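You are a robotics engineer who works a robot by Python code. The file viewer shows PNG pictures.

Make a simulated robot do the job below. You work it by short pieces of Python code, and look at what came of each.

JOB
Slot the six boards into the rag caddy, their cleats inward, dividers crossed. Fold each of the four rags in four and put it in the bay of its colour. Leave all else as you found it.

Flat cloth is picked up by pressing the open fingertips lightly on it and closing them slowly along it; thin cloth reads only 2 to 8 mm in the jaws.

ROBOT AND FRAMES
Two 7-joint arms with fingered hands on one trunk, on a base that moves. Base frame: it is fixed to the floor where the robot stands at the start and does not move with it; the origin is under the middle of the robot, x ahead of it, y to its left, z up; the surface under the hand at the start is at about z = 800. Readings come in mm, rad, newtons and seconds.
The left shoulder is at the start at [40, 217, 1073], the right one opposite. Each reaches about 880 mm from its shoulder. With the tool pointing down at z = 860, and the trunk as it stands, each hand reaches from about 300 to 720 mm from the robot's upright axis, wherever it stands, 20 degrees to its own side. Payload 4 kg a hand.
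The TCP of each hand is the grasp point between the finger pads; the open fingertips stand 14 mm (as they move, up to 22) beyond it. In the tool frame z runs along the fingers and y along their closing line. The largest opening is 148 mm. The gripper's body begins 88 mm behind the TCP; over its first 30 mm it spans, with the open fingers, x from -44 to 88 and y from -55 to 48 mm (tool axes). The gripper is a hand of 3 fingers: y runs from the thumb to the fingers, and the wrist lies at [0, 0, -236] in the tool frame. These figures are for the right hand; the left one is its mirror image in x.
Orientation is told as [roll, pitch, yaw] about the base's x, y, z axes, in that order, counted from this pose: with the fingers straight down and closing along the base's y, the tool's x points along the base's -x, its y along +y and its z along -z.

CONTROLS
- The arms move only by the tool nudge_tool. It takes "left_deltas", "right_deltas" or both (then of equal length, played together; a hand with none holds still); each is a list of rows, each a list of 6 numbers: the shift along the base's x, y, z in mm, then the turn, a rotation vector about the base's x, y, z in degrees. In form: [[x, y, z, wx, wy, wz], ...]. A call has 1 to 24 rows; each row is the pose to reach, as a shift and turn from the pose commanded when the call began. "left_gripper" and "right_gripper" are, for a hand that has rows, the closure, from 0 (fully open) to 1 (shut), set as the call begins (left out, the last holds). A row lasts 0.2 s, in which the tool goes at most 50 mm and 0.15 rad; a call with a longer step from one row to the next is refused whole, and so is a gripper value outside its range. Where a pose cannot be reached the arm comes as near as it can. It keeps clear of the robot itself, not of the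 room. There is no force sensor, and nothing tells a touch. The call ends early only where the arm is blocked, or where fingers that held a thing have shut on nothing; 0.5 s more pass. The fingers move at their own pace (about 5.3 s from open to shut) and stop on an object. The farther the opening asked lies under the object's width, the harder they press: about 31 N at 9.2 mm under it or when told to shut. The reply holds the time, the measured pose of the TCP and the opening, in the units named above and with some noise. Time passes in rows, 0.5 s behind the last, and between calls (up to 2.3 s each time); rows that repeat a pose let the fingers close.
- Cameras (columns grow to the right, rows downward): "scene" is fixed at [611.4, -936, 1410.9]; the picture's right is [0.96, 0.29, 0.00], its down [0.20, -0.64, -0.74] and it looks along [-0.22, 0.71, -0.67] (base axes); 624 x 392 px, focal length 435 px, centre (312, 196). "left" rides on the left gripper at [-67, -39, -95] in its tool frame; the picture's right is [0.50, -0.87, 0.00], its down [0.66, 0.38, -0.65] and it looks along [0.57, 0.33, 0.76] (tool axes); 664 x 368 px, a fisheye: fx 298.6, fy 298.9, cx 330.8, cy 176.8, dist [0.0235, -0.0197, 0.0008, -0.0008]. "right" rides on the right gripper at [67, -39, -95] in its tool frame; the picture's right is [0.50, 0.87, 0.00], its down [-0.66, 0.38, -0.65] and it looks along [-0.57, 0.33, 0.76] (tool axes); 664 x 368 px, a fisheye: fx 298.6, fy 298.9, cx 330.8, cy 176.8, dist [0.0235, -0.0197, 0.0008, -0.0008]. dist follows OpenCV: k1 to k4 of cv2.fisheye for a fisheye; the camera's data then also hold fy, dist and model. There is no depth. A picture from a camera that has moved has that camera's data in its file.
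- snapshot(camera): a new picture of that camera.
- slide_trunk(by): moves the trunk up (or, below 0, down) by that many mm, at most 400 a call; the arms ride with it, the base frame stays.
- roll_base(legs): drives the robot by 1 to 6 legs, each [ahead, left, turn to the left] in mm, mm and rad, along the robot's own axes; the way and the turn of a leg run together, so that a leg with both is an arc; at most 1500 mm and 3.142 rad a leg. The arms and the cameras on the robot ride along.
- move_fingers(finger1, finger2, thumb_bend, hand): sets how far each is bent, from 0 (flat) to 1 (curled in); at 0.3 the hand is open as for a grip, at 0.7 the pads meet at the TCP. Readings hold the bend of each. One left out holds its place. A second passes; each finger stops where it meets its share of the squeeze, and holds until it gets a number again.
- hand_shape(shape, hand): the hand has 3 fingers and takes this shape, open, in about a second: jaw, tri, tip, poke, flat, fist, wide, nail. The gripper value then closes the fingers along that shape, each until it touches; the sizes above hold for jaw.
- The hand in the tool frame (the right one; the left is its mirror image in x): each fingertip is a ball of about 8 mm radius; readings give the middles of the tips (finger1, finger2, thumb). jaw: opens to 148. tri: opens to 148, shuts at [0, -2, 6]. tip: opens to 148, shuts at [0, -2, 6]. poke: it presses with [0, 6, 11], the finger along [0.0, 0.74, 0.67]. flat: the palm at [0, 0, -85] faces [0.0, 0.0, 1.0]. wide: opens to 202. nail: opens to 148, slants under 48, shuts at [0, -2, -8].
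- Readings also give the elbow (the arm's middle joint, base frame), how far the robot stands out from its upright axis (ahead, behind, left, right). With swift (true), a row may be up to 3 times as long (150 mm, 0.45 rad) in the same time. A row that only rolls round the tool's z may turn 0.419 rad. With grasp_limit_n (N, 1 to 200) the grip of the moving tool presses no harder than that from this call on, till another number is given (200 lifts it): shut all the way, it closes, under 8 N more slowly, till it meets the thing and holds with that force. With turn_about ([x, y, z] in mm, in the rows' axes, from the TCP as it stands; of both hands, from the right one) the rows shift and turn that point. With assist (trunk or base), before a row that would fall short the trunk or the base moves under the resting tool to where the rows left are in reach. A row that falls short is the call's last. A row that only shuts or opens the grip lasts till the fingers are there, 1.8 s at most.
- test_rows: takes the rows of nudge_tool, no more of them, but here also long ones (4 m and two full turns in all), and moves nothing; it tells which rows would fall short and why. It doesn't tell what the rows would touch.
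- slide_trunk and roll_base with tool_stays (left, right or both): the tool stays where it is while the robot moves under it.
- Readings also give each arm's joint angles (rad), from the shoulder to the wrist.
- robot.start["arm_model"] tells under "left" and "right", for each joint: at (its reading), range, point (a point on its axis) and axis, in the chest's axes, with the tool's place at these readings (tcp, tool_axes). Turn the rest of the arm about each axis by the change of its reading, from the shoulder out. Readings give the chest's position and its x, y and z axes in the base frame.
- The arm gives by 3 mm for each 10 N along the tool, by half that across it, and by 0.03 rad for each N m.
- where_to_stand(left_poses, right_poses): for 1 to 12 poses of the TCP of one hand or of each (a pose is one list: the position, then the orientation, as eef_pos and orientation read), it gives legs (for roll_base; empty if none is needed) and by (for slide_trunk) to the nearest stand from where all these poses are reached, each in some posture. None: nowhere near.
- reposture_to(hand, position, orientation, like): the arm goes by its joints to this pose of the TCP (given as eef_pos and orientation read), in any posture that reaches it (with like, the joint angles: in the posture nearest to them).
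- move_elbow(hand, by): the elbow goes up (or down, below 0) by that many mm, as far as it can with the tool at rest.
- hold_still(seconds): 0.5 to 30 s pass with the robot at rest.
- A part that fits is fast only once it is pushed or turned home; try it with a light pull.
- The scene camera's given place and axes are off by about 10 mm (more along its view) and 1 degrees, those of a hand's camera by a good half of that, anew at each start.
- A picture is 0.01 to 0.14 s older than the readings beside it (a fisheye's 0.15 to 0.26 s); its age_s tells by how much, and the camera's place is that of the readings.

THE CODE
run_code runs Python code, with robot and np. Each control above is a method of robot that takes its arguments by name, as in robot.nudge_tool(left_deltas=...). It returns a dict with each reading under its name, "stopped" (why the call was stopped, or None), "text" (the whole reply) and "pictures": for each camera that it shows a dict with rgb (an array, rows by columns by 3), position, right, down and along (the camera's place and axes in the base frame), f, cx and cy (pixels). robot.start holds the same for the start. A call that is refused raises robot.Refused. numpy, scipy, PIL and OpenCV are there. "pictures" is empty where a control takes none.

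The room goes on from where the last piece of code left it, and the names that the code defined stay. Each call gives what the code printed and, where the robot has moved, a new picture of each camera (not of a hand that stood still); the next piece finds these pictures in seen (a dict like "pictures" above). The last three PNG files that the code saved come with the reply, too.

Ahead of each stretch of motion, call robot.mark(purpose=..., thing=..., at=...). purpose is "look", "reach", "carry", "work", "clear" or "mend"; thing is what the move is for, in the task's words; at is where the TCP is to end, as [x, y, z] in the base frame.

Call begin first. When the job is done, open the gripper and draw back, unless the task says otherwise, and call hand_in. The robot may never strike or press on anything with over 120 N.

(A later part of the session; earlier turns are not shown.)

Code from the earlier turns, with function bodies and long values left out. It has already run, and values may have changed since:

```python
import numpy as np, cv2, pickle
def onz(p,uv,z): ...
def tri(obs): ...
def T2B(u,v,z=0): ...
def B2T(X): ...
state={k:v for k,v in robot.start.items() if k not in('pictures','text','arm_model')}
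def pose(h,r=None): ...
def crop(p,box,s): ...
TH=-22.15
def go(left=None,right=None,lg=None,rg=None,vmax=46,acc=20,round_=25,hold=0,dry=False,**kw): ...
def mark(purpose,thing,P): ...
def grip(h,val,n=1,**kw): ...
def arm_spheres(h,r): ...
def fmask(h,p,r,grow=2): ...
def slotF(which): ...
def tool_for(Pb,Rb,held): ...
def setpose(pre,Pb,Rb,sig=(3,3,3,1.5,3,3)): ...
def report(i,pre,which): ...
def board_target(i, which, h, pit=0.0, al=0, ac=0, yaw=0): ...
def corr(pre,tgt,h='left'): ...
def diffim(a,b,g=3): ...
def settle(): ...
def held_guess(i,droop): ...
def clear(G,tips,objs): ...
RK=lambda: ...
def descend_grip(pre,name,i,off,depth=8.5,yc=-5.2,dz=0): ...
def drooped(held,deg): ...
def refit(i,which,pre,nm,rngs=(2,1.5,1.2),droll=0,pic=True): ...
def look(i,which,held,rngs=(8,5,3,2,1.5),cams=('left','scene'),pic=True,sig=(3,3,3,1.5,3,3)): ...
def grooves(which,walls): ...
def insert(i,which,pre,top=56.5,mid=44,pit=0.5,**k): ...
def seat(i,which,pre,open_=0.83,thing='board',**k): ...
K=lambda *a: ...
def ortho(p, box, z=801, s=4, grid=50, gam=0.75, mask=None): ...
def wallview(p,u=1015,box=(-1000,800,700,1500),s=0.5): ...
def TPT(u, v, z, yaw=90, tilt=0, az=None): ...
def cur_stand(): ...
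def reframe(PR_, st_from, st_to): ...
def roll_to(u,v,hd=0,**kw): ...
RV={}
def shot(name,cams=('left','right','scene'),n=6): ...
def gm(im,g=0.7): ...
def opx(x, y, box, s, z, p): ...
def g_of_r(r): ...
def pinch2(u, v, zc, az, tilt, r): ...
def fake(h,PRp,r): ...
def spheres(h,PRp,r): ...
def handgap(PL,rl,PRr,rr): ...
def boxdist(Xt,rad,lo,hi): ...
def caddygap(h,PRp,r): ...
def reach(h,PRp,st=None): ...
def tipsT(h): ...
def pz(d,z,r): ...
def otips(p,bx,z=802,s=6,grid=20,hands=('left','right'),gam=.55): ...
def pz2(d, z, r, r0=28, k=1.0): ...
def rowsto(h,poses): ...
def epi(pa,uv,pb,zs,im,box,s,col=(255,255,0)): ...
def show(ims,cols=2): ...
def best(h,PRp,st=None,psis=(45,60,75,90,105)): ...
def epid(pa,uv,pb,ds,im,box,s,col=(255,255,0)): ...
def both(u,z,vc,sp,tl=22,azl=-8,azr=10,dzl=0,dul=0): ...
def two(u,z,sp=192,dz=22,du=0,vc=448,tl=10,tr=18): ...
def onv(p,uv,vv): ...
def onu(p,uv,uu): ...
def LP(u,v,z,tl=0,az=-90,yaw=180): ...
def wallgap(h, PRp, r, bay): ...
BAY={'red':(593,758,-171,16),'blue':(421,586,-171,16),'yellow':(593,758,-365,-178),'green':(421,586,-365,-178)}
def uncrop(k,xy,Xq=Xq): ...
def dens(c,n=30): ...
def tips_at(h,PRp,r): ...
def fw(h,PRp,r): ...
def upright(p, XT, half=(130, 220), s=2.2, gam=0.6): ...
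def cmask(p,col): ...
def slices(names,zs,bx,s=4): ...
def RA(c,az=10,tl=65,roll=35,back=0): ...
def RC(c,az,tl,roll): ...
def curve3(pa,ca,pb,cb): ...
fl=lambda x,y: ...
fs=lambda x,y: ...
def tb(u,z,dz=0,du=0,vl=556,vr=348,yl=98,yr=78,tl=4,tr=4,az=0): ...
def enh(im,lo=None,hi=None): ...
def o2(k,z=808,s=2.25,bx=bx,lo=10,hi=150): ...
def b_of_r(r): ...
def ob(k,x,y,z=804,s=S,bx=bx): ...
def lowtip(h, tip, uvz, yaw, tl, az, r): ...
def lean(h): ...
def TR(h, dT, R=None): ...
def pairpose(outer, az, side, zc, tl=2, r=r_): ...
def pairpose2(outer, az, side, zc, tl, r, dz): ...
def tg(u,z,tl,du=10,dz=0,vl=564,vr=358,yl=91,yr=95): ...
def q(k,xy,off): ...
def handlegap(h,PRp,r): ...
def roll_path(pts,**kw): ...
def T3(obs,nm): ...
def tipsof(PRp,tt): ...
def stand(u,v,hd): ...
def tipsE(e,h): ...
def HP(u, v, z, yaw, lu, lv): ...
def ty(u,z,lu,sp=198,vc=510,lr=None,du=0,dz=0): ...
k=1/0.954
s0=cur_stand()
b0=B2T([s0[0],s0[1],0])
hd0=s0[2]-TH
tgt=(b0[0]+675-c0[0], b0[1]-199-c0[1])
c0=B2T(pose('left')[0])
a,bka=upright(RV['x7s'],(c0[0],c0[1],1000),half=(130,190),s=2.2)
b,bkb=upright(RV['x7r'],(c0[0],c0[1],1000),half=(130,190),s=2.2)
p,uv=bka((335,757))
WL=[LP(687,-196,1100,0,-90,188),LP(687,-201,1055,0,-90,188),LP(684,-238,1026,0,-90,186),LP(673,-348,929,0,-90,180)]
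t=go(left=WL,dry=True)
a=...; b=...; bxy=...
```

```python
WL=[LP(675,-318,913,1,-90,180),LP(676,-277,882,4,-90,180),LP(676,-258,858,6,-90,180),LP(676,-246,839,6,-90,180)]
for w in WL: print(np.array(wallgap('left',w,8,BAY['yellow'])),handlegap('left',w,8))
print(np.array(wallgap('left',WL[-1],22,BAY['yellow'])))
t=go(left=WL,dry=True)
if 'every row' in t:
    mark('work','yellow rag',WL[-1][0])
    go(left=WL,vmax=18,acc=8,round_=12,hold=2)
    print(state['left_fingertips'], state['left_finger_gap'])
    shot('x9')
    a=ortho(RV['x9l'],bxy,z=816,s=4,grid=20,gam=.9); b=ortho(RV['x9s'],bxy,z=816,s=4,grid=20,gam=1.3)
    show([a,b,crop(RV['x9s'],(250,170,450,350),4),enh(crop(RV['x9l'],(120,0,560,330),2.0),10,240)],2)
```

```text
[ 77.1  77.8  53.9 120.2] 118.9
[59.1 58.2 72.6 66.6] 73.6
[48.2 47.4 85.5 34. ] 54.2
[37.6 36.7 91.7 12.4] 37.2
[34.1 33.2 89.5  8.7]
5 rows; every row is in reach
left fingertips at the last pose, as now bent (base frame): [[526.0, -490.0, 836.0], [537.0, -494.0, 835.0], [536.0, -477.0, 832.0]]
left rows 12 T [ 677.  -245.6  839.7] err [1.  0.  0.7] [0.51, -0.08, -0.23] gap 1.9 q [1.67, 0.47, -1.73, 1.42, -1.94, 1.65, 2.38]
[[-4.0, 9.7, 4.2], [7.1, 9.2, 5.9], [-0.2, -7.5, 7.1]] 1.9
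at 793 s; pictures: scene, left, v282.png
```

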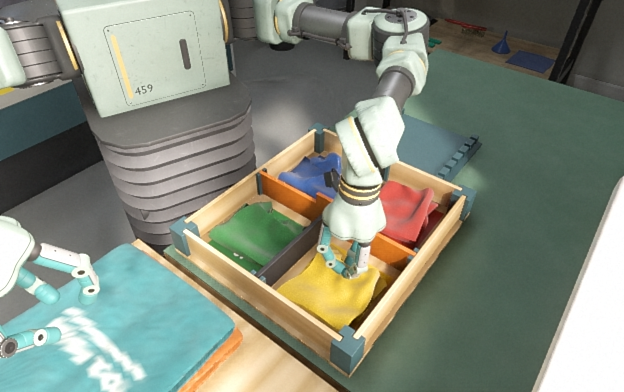

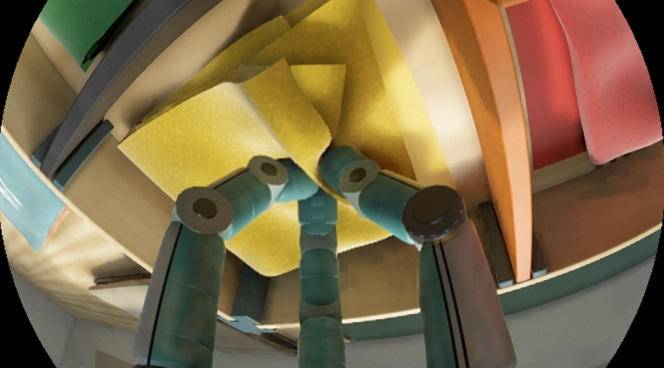

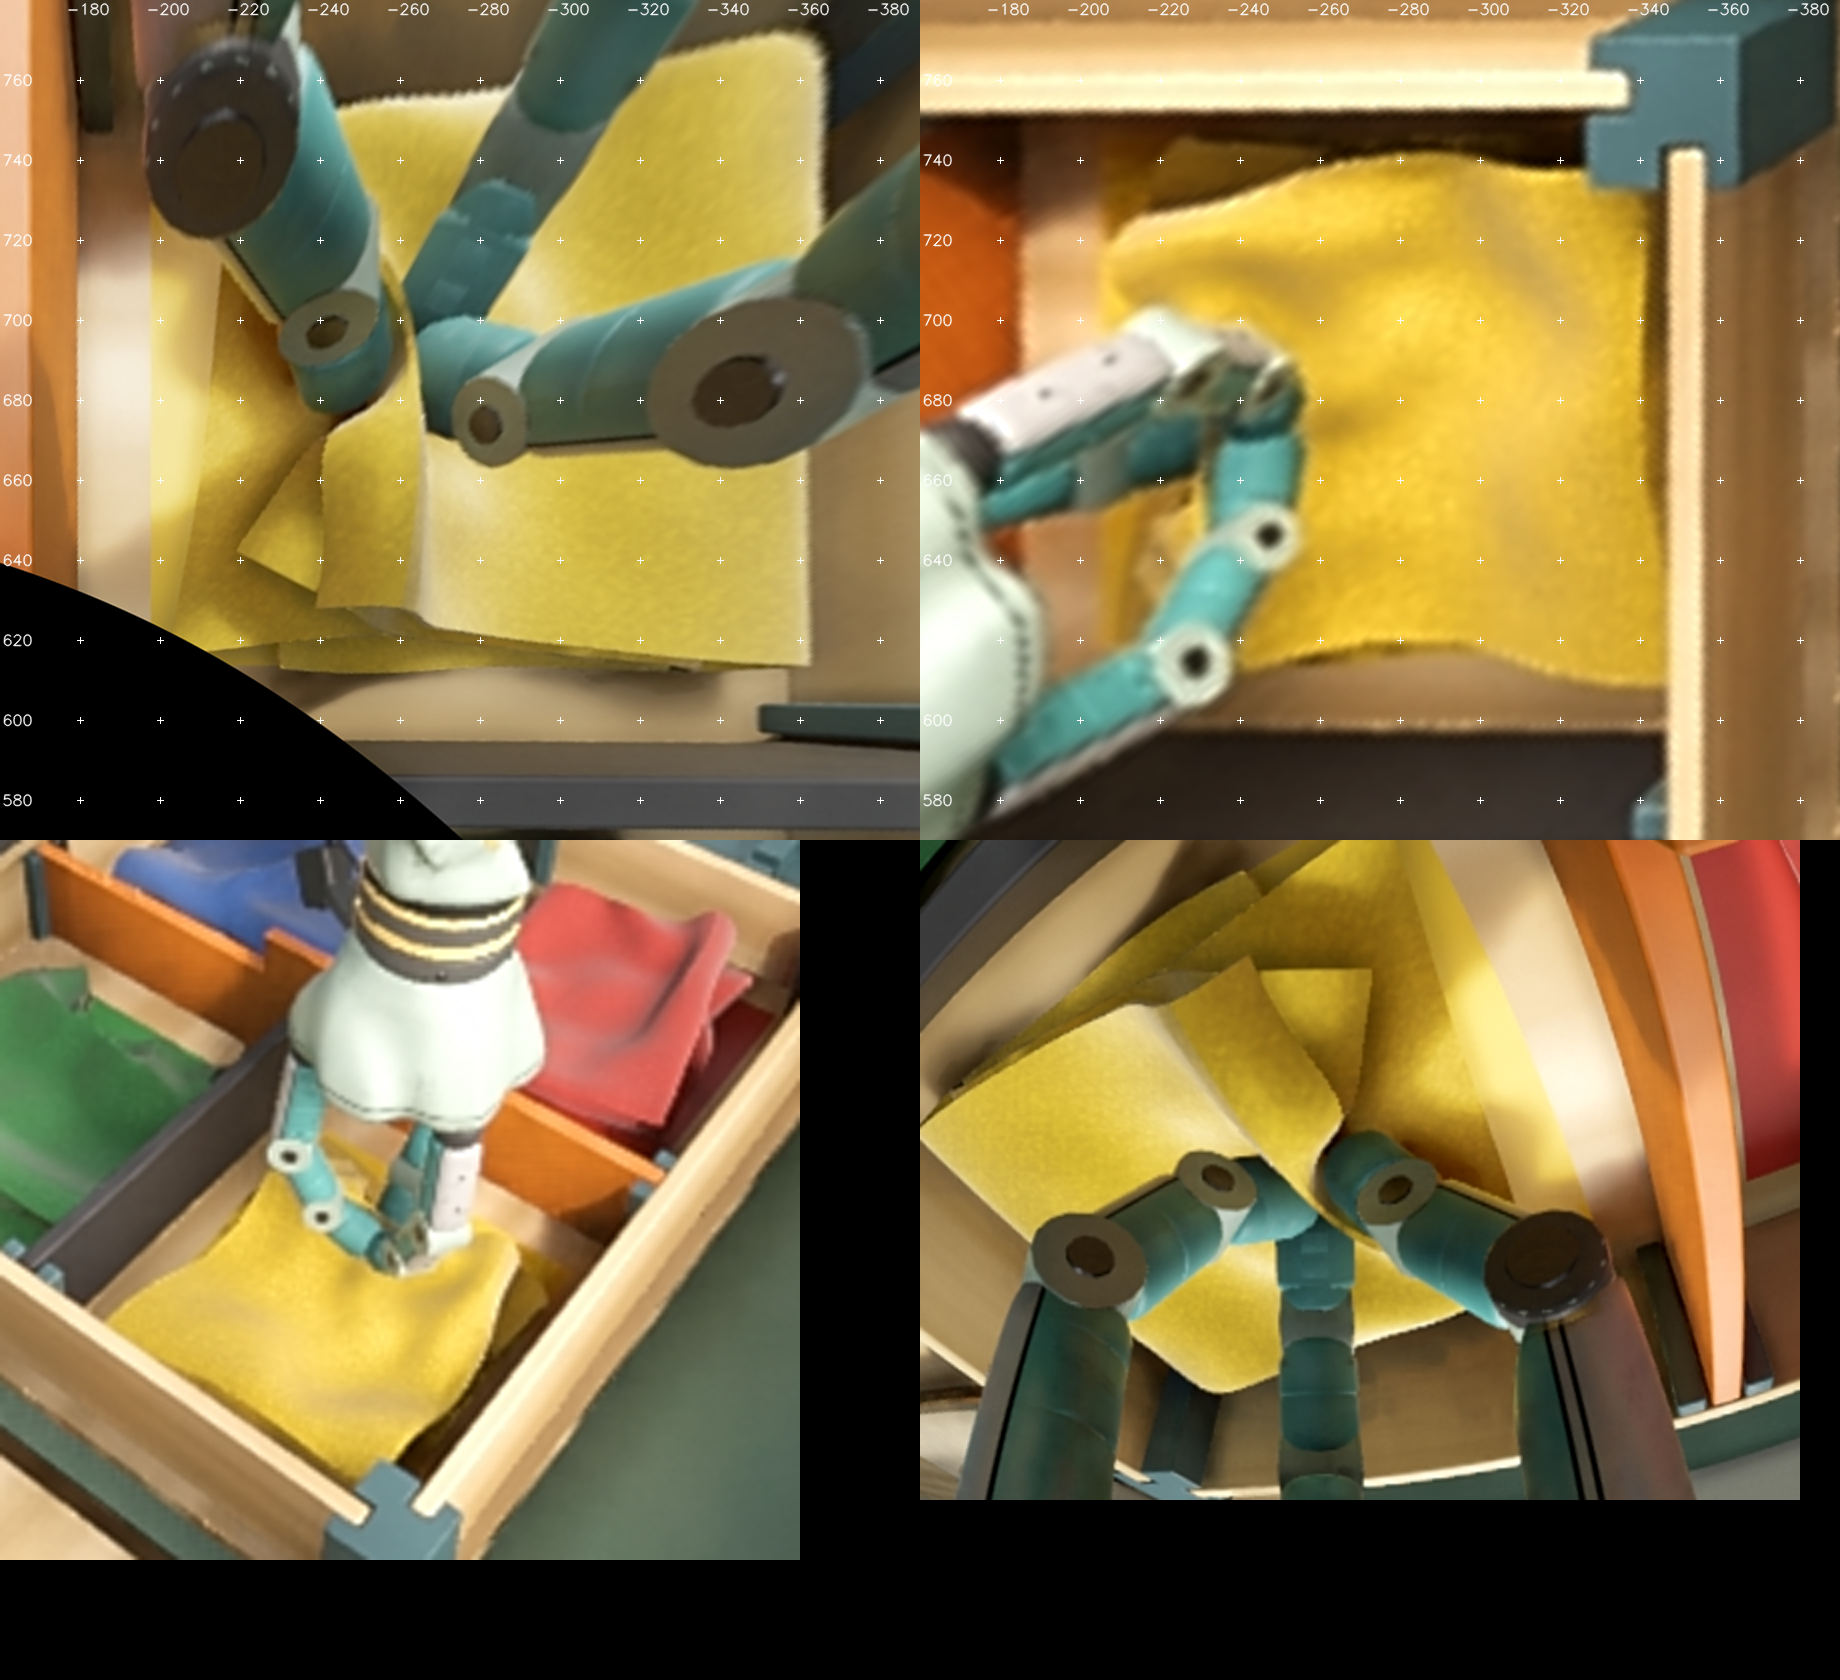

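```python
Pf=LP(677,-239,839,1,-90,180)
WL=[LP(677,-239,865,0,90,180),LP(660,-225,930,0,90,172),LP(610,-190,1010,0,90,160)]
print(np.array(wallgap('left',Pf,23,BAY['yellow'])),handlegap('left',Pf,23),[handlegap('left',w,23) for w in WL])
mark('work','yellow rag',Pf[0])
go(left=[Pf],vmax=10,acc=8)
mark('clear','yellow rag',WL[-1][0])
grip('left',0.80)
go(left=WL,vmax=34,acc=10,round_=15,hold=2)
shot('y0')
a=ortho(RV['y0l'],bxy,z=818,s=4,grid=20,gam=1); b=ortho(RV['y0s'],bxy,z=818,s=4,grid=20,gam=1.3)
show([a,b,crop(RV['y0s'],(250,170,450,350),4),enh(crop(RV['y0l'],(120,0,560,330),2.0),10,240)],2)
```

```text
[33.8 31.2 91.9  8.4] 41.8 [np.float64(51.7), np.float64(56.0), np.float64(111.8)]
left rows 3 T [ 676.2 -239.3  838.6] err [-0.8  0.  -0.4] [-0.25, 0.23, 0.23] gap 1.9 q [1.7, 0.44, -1.77, 1.4, -1.95, 1.7, 2.37]
gap 31.0 [[-20.6, 10.8, 6.0], [19.8, 11.5, 5.5], [-0.2, -22.6, 6.6]] [ 676.3 -239.4  838.7]
left rows 11 T [ 610.3 -190.  1010. ] err [ 0.3 -0.1  0. ] [0.01, -0.24, -0.23] gap 30.7 q [2.06, 0.55, -1.76, 1.64, -1.81, 1.98, 1.99]
at 797 s; pictures: scene, left, v283.png
```

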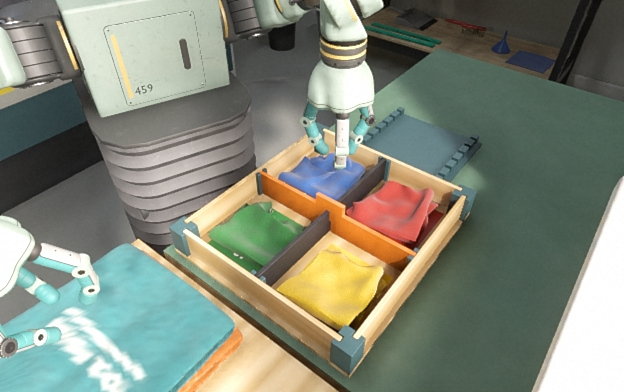

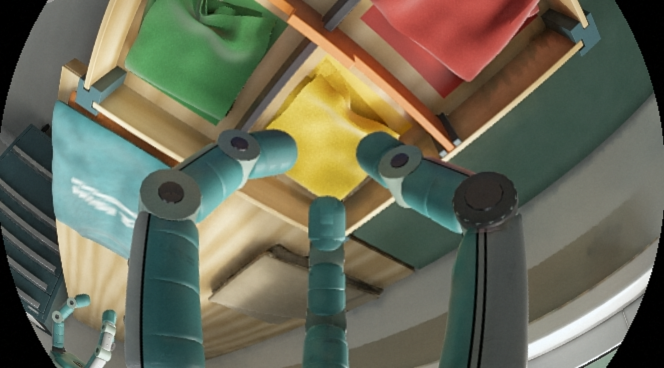

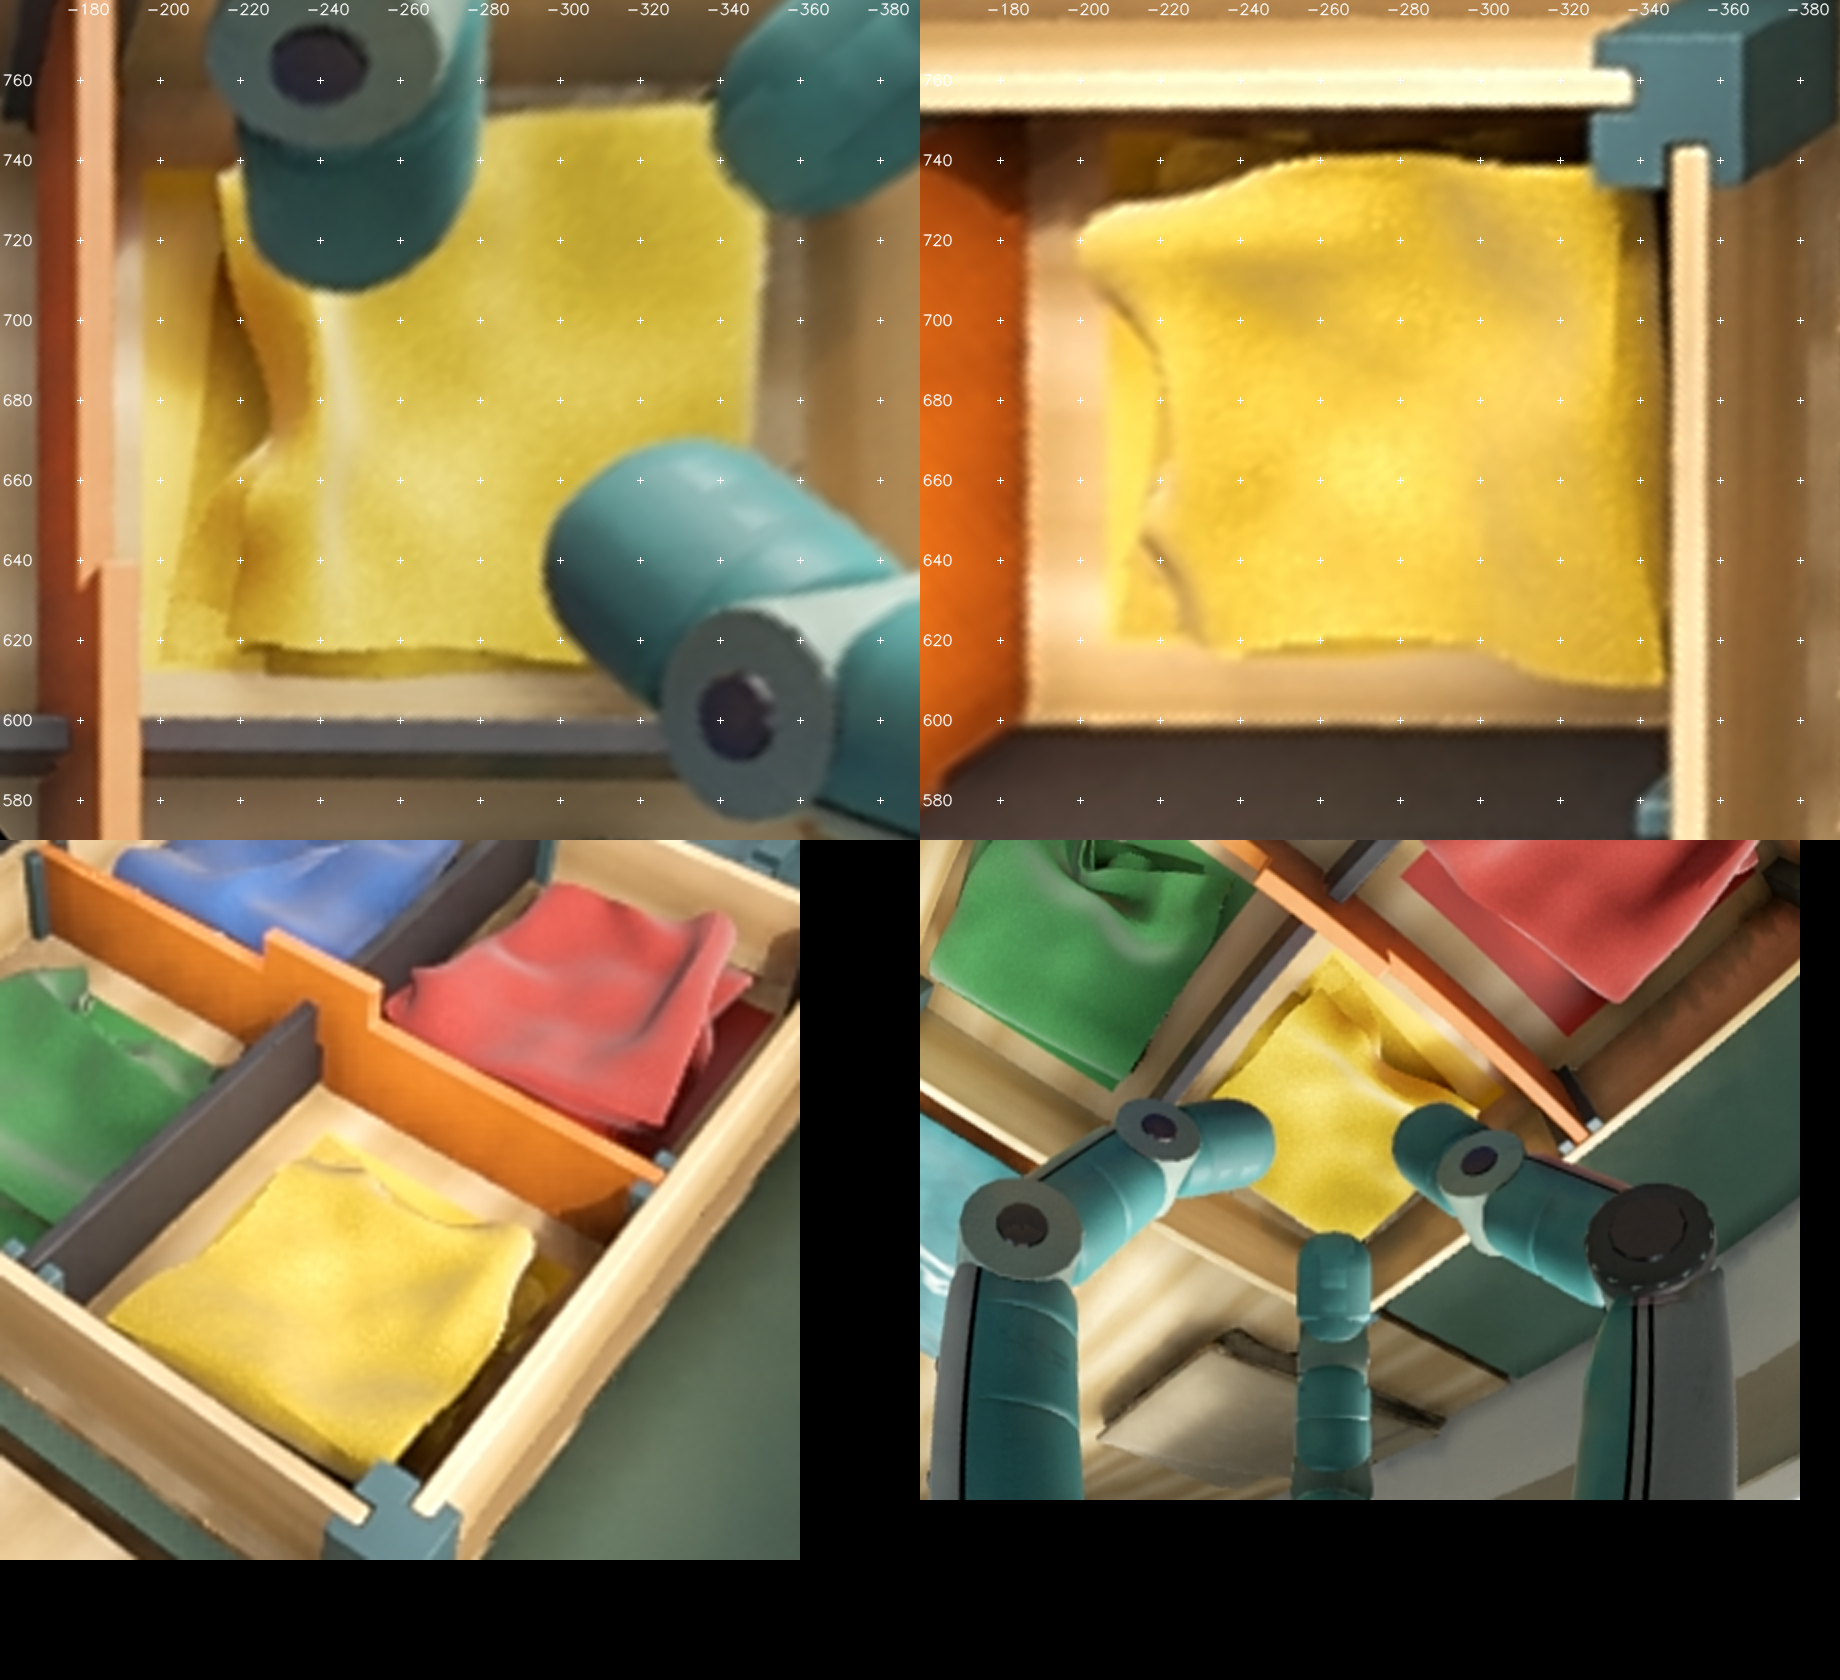

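```python
bb=(400,610,-185,35)
ims=[o2(k,z=818,s=2.8,bx=bb,lo=10,hi=230) for k in ('n5l','n6r','u2l','u2r','x6l','y0s')]
show(ims,3)
```

```text
at 797 s; pictures: v284.png
```

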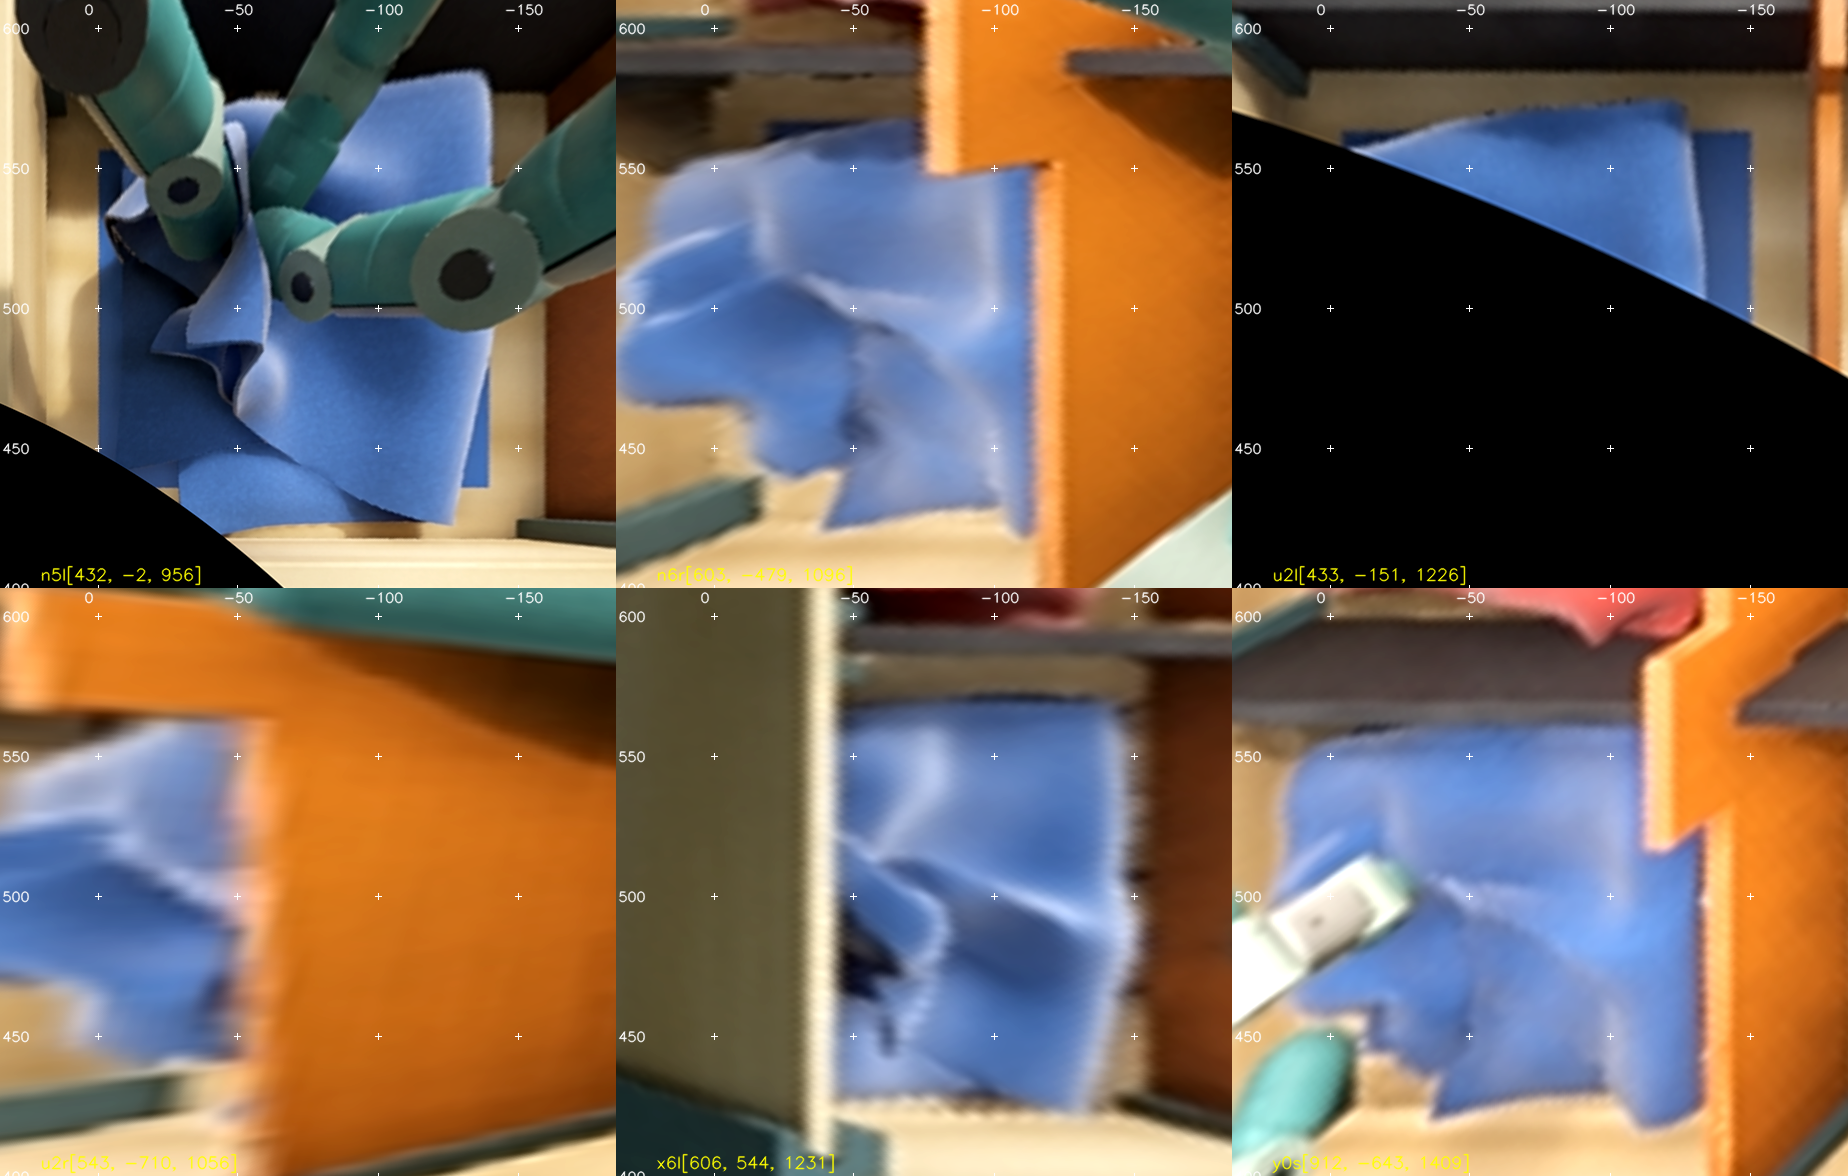

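```python
PLb=TPT(490,-70,1030,150,4,0); PRb=TPT(440,-570,1030,20,8,50)
t=go(left=[PLb],right=[PRb],dry=True)
if 'every row' in t:
    mark('clear','rag caddy',PLb[0])
    go(left=[PLb],right=[PRb],lg=0,rg=0,vmax=24,acc=8,hold=4)
    print(state['left_finger_gap'],state['right_finger_gap'])
    shot('y1',n=10)
    show([o2('y1l',z=820,s=2.4,bx=(385,795,-400,50),lo=10,hi=235),o2('y1s',z=820,s=2.4,bx=(385,795,-400,50),lo=10,hi=250)],2)
```

```text
6 rows; every row is in reach
left fingertips at the last pose, as now bent (base frame): [[407.0, -240.0, 1022.0], [431.0, -272.0, 1025.0], [446.0, -235.0, 1025.0]]
right fingertips at the last pose, as now bent (base frame): [[169.0, -679.0, 1023.0], [217.0, -682.0, 1029.0], [192.0, -721.0, 1023.0]]
left rows 14 T [ 490.3  -69.5 1029.8] err [ 0.5  0.4 -0.2] [-0.2, 0.2, 0.19] gap 147.1 q [2.22, 0.9, -1.63, 2.24, -1.74, 2.06, 2.08]
right rows 14 T [ 440.2 -569.9 1029.9] err [ 0.2  0.  -0.1] [0.11, 0.1, -0.0] gap 148.1 q [2.18, 0.86, -1.84, 1.72, -1.72, 1.93, 1.06]
147.1 148.1
scaled 0.88
at 801 s; pictures: scene, right, left, v285.png
```

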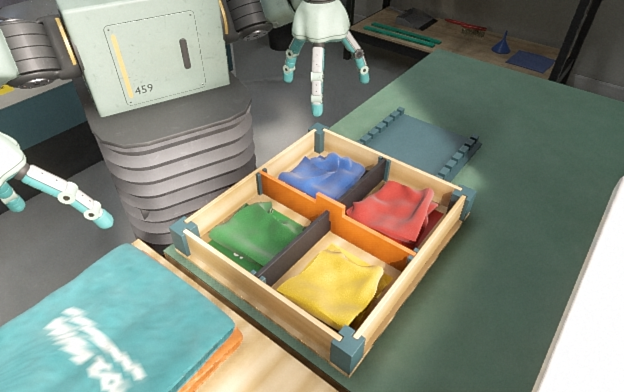

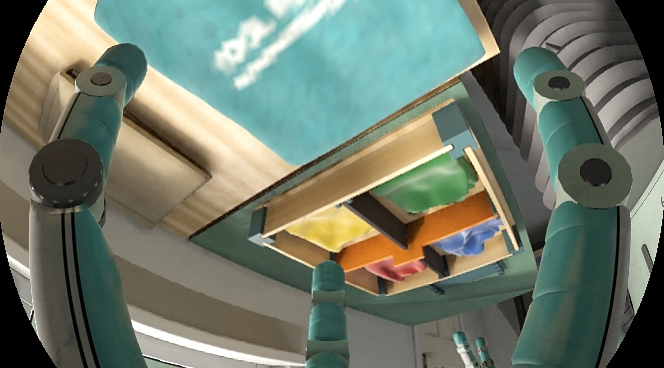

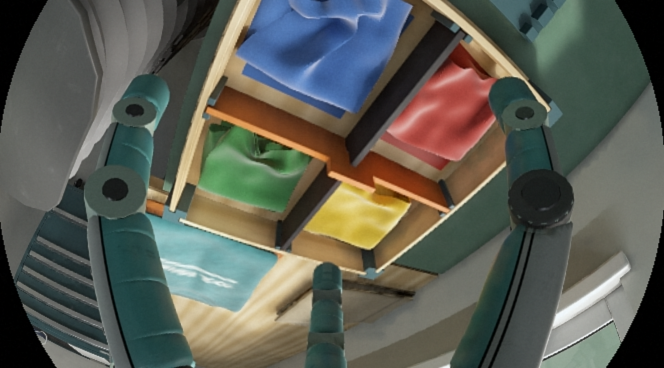

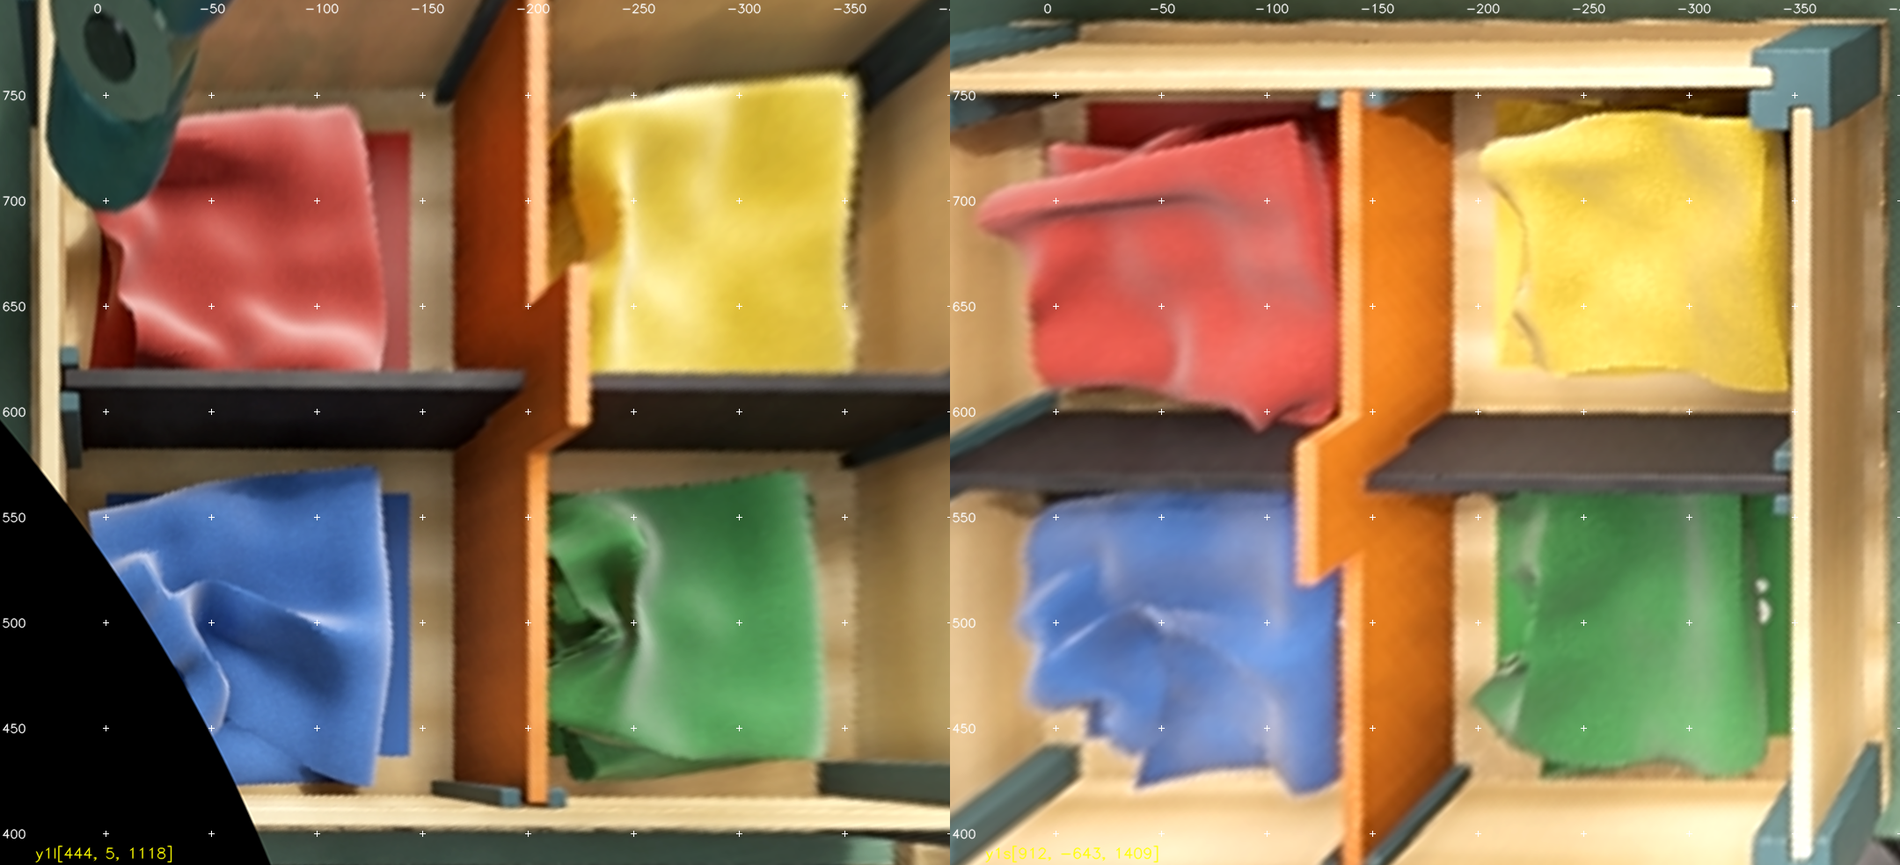

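```python
ks=[k for k in RV if k[0] in 'n' and k[-1]=='l']+['f1l','b0l','e9l','g1l']
for k in ks: print(k,B2T(RV[k]['position']).round(0))
show([o2('n6l',z=822,s=4.2,bx=bb,lo=10,hi=230),o2('y1l',z=822,s=4.2,bx=bb,lo=10,hi=230),crop(RV['y1s'],(265,135,375,215),8.4),crop(RV['y1r'],(425,205,520,270),9.7)],2)
```

```text
n0l [438. -14. 960.]
n1l [ 440.  132. 1231.]
n2l [ 431. -102. 1023.]
n3l [ 425. -161.  991.]
n4l [ 426. -184.  988.]
n5l [432.  -2. 956.]
n6l [ 433.  -16. 1056.]
n8l [ 817.  500. 1002.]
n9l [858. 490. 921.]
f1l [ 641.   11. 1024.]
b0l [ 641.   11. 1024.]
e9l [594.  10. 947.]
g1l [867. -10. 985.]
at 801 s; pictures: v286.png
```

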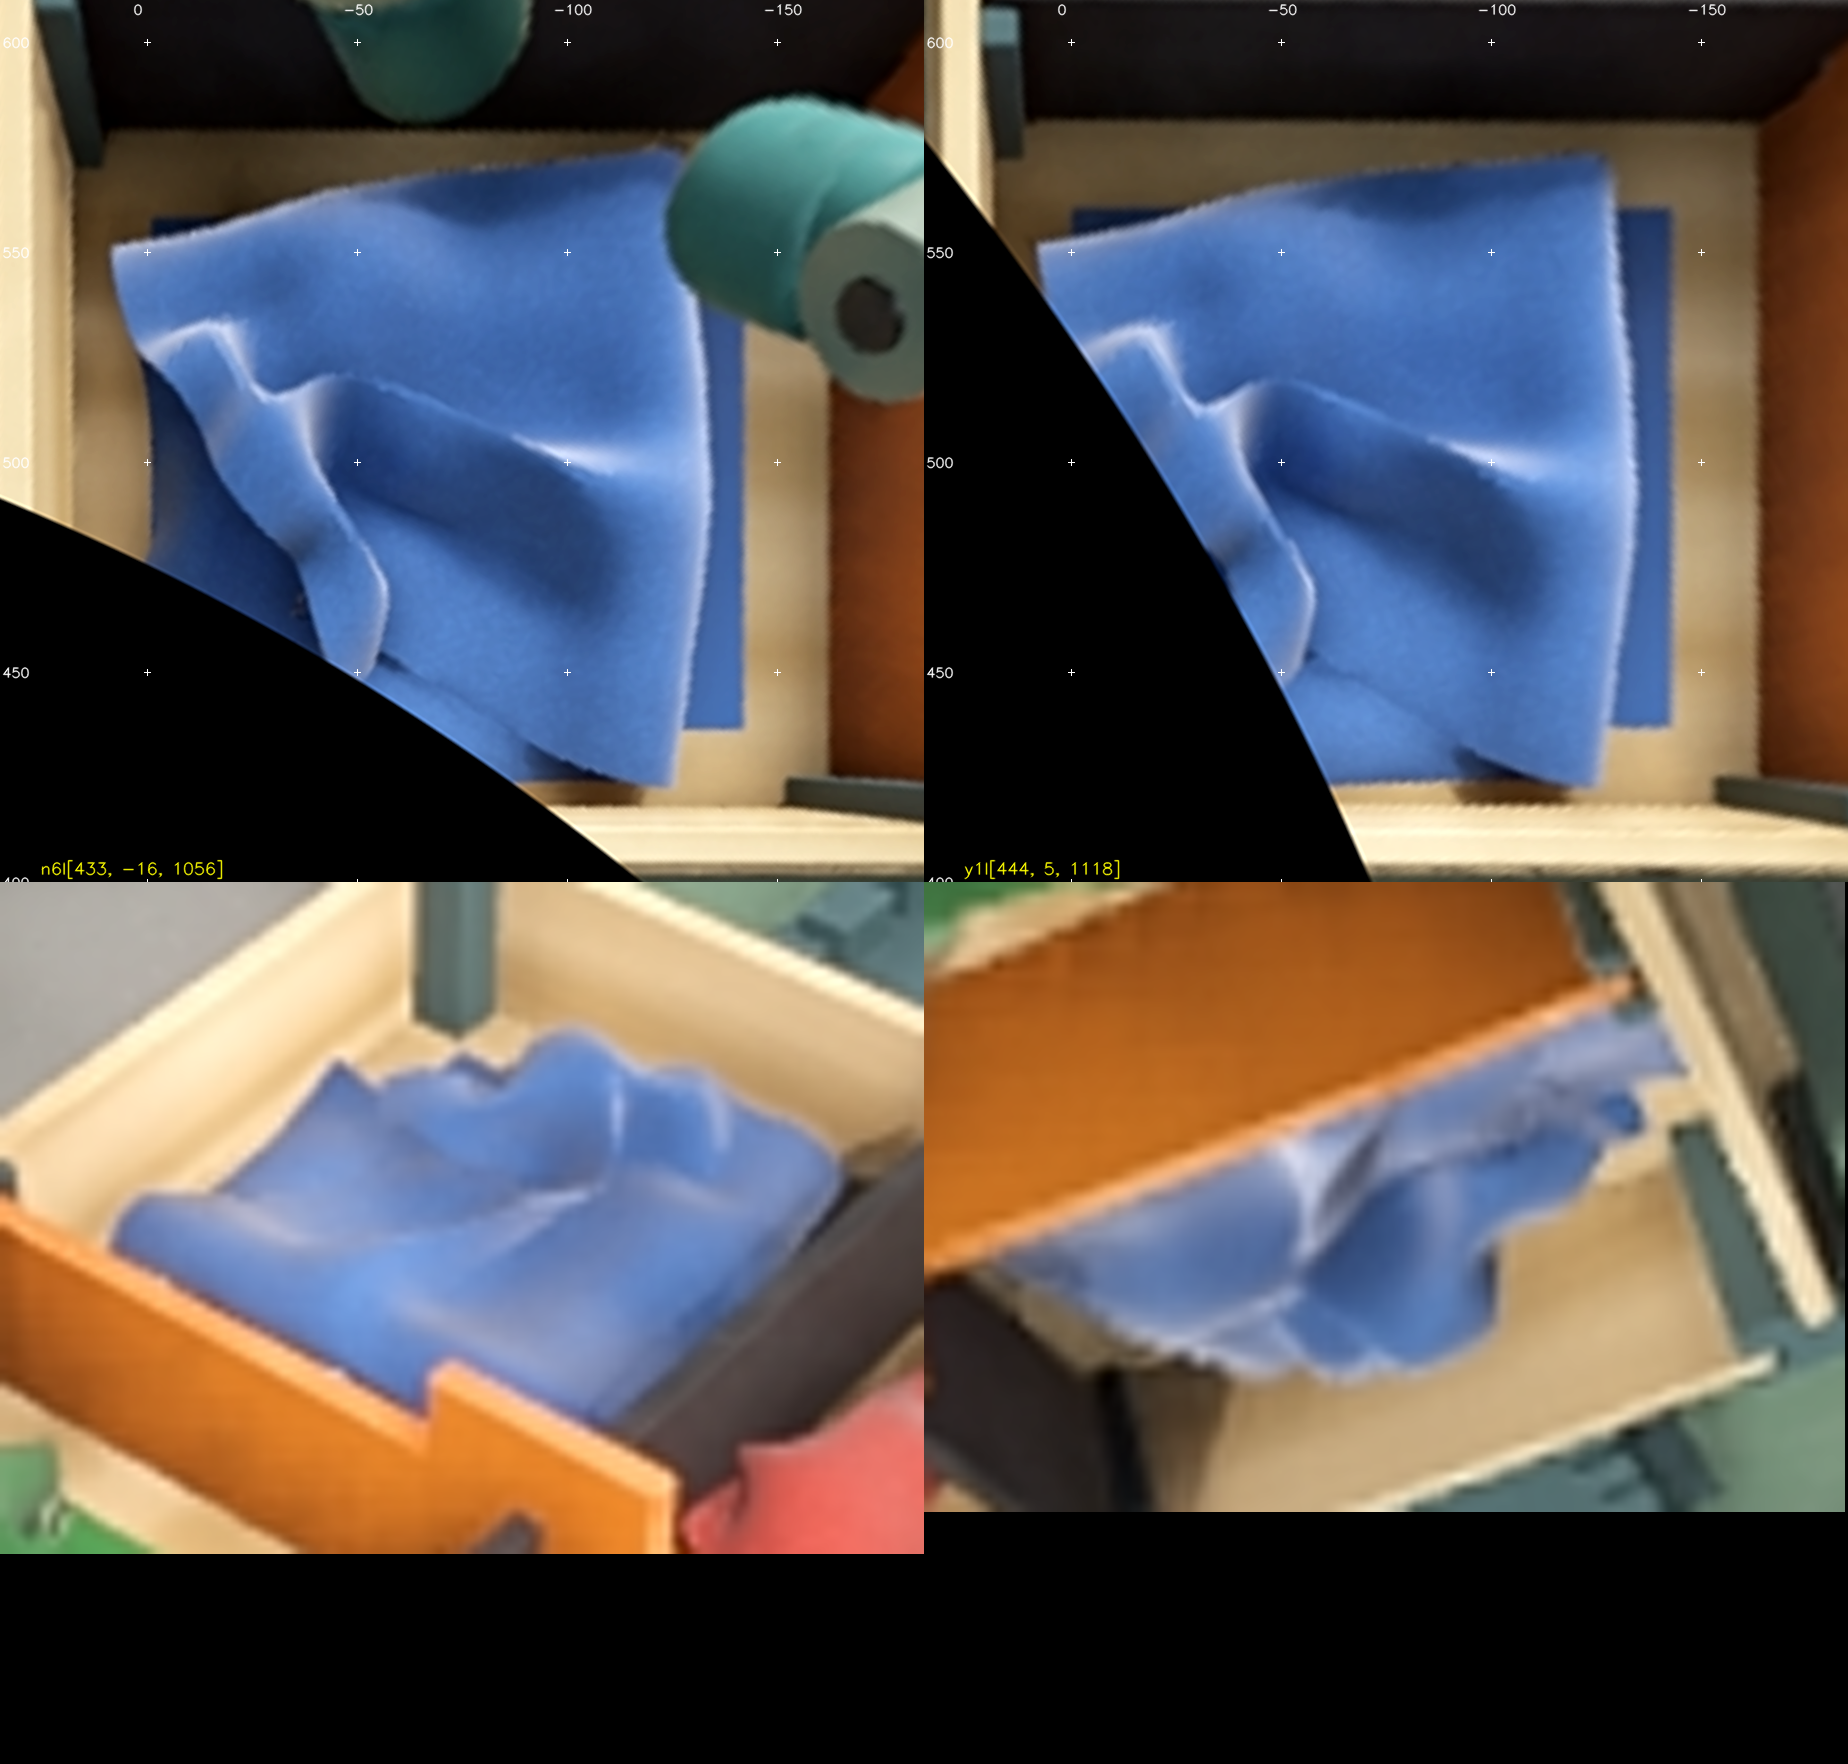

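```python
br=(580,780,-180,40)
show([o2('y1l',z=840,s=2.8,bx=br,lo=10,hi=235),o2('y1s',z=840,s=2.8,bx=br,lo=10,hi=250),o2('f1l',z=840,s=2.8,bx=br,lo=10,hi=235),o2('y0l',z=840,s=2.8,bx=br,lo=10,hi=235),o2('u2l',z=840,s=2.8,bx=br,lo=10,hi=235),o2('n2r',z=840,s=2.8,bx=br,lo=10,hi=235)],3)
```

```text
at 801 s; pictures: v287.png
```

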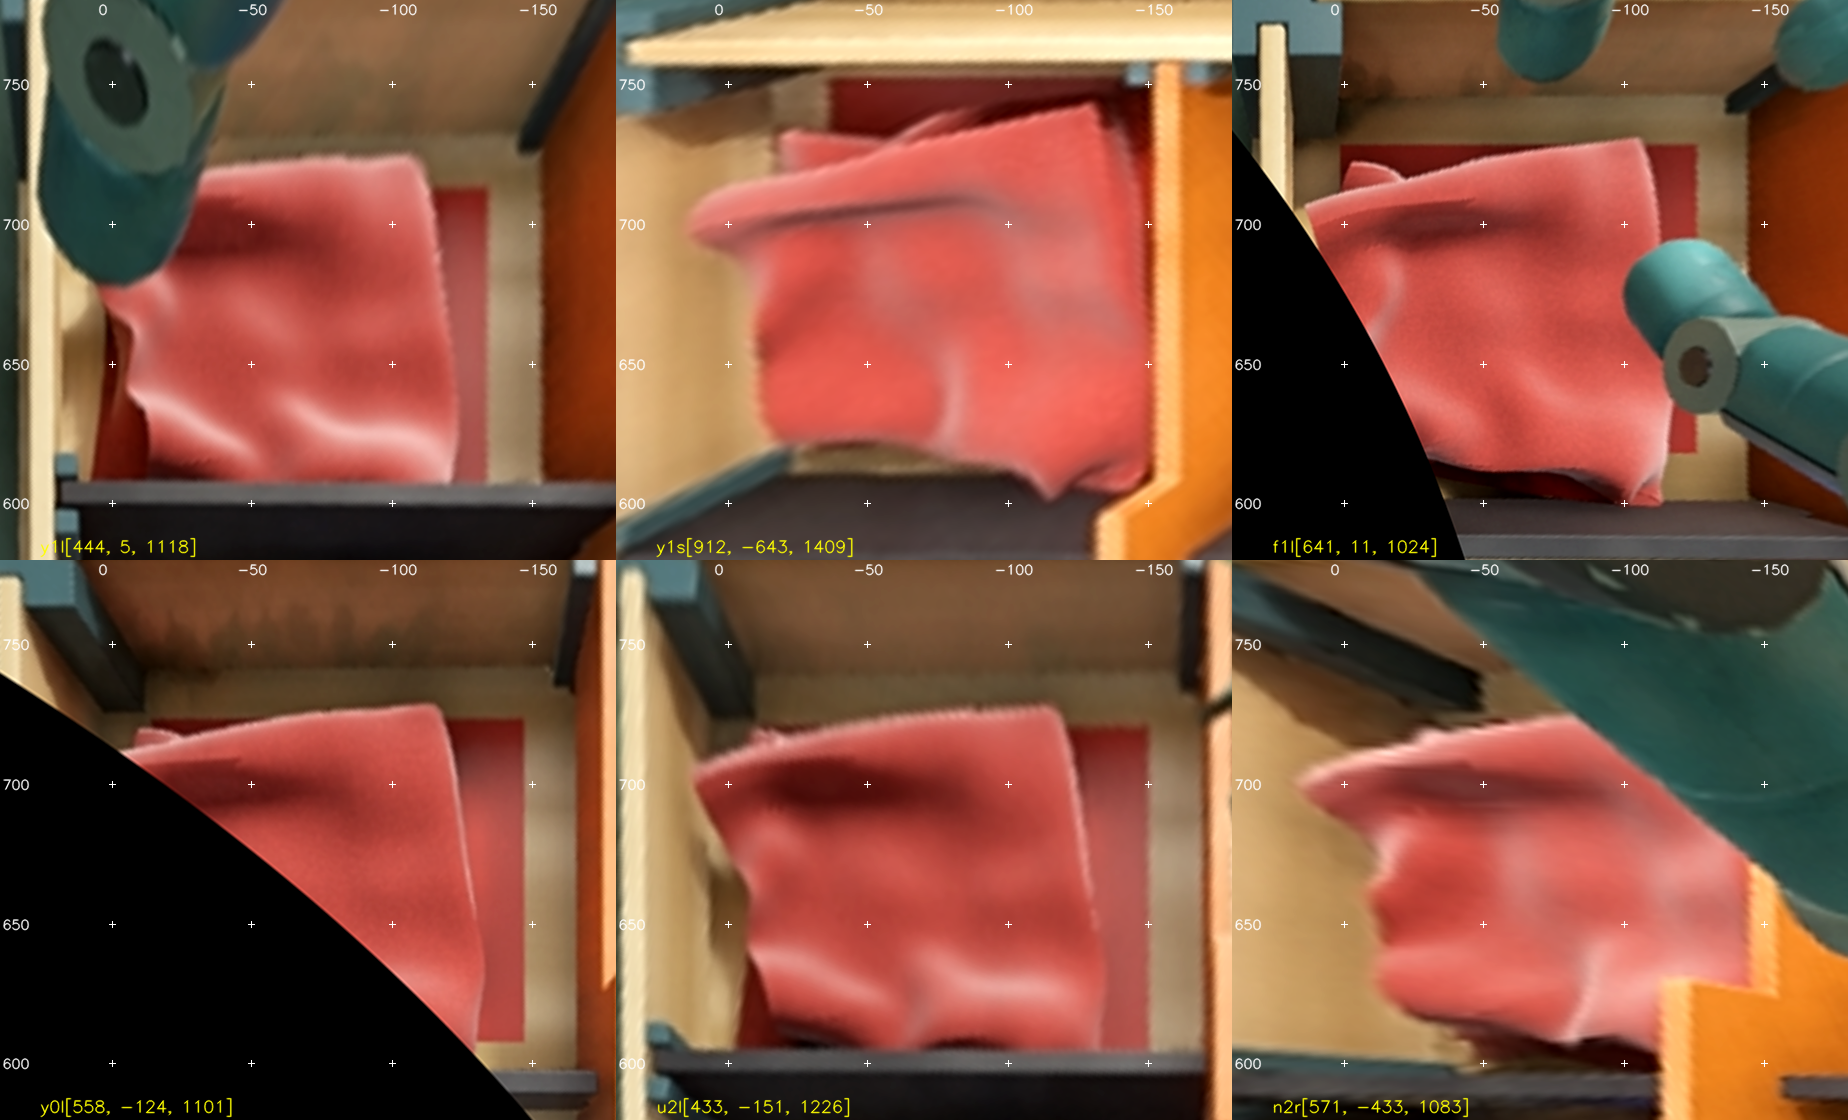

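```python
T3([(RV['y1s'],(332.9,152.6)),(RV['y1r'],(476.1,255.3))],'blue top')
Ps=TPT(503,-60,827,140,0)
print(tips_at('left',Ps,32),np.array(wallgap('left',Ps,32,BAY['blue'])),np.array(wallgap('left',Ps,58,BAY['blue'])),handlegap('left',Ps,32))
im=ortho(RV['n6l'],bb,z=825,s=4.2,grid=20,gam=.9)
for r_2,col in ((32,(255,255,0)),(58,(255,0,0))):
    for t_ in tips_at('left',Ps,r_2)[:(3 if r_2==32 else 1)]:
        cv2.circle(im,(int((bb[3]-t_[1])*4.2),int((bb[1]-t_[0])*4.2)),int(8*4.2),col,1,cv2.LINE_AA)
show([im],1)
```

```text
blue top [495.3 -34.  858.3] [0.8, 0.7]
[[471.5 -54.4 821. ]
 [513.9 -90.1 821. ]
 [523.6 -35.5 821. ]] [19.3 37.8 49.8 24.6] [12.4 33.8 43.7 19.4] 59.8
at 801 s; pictures: v288.png
```

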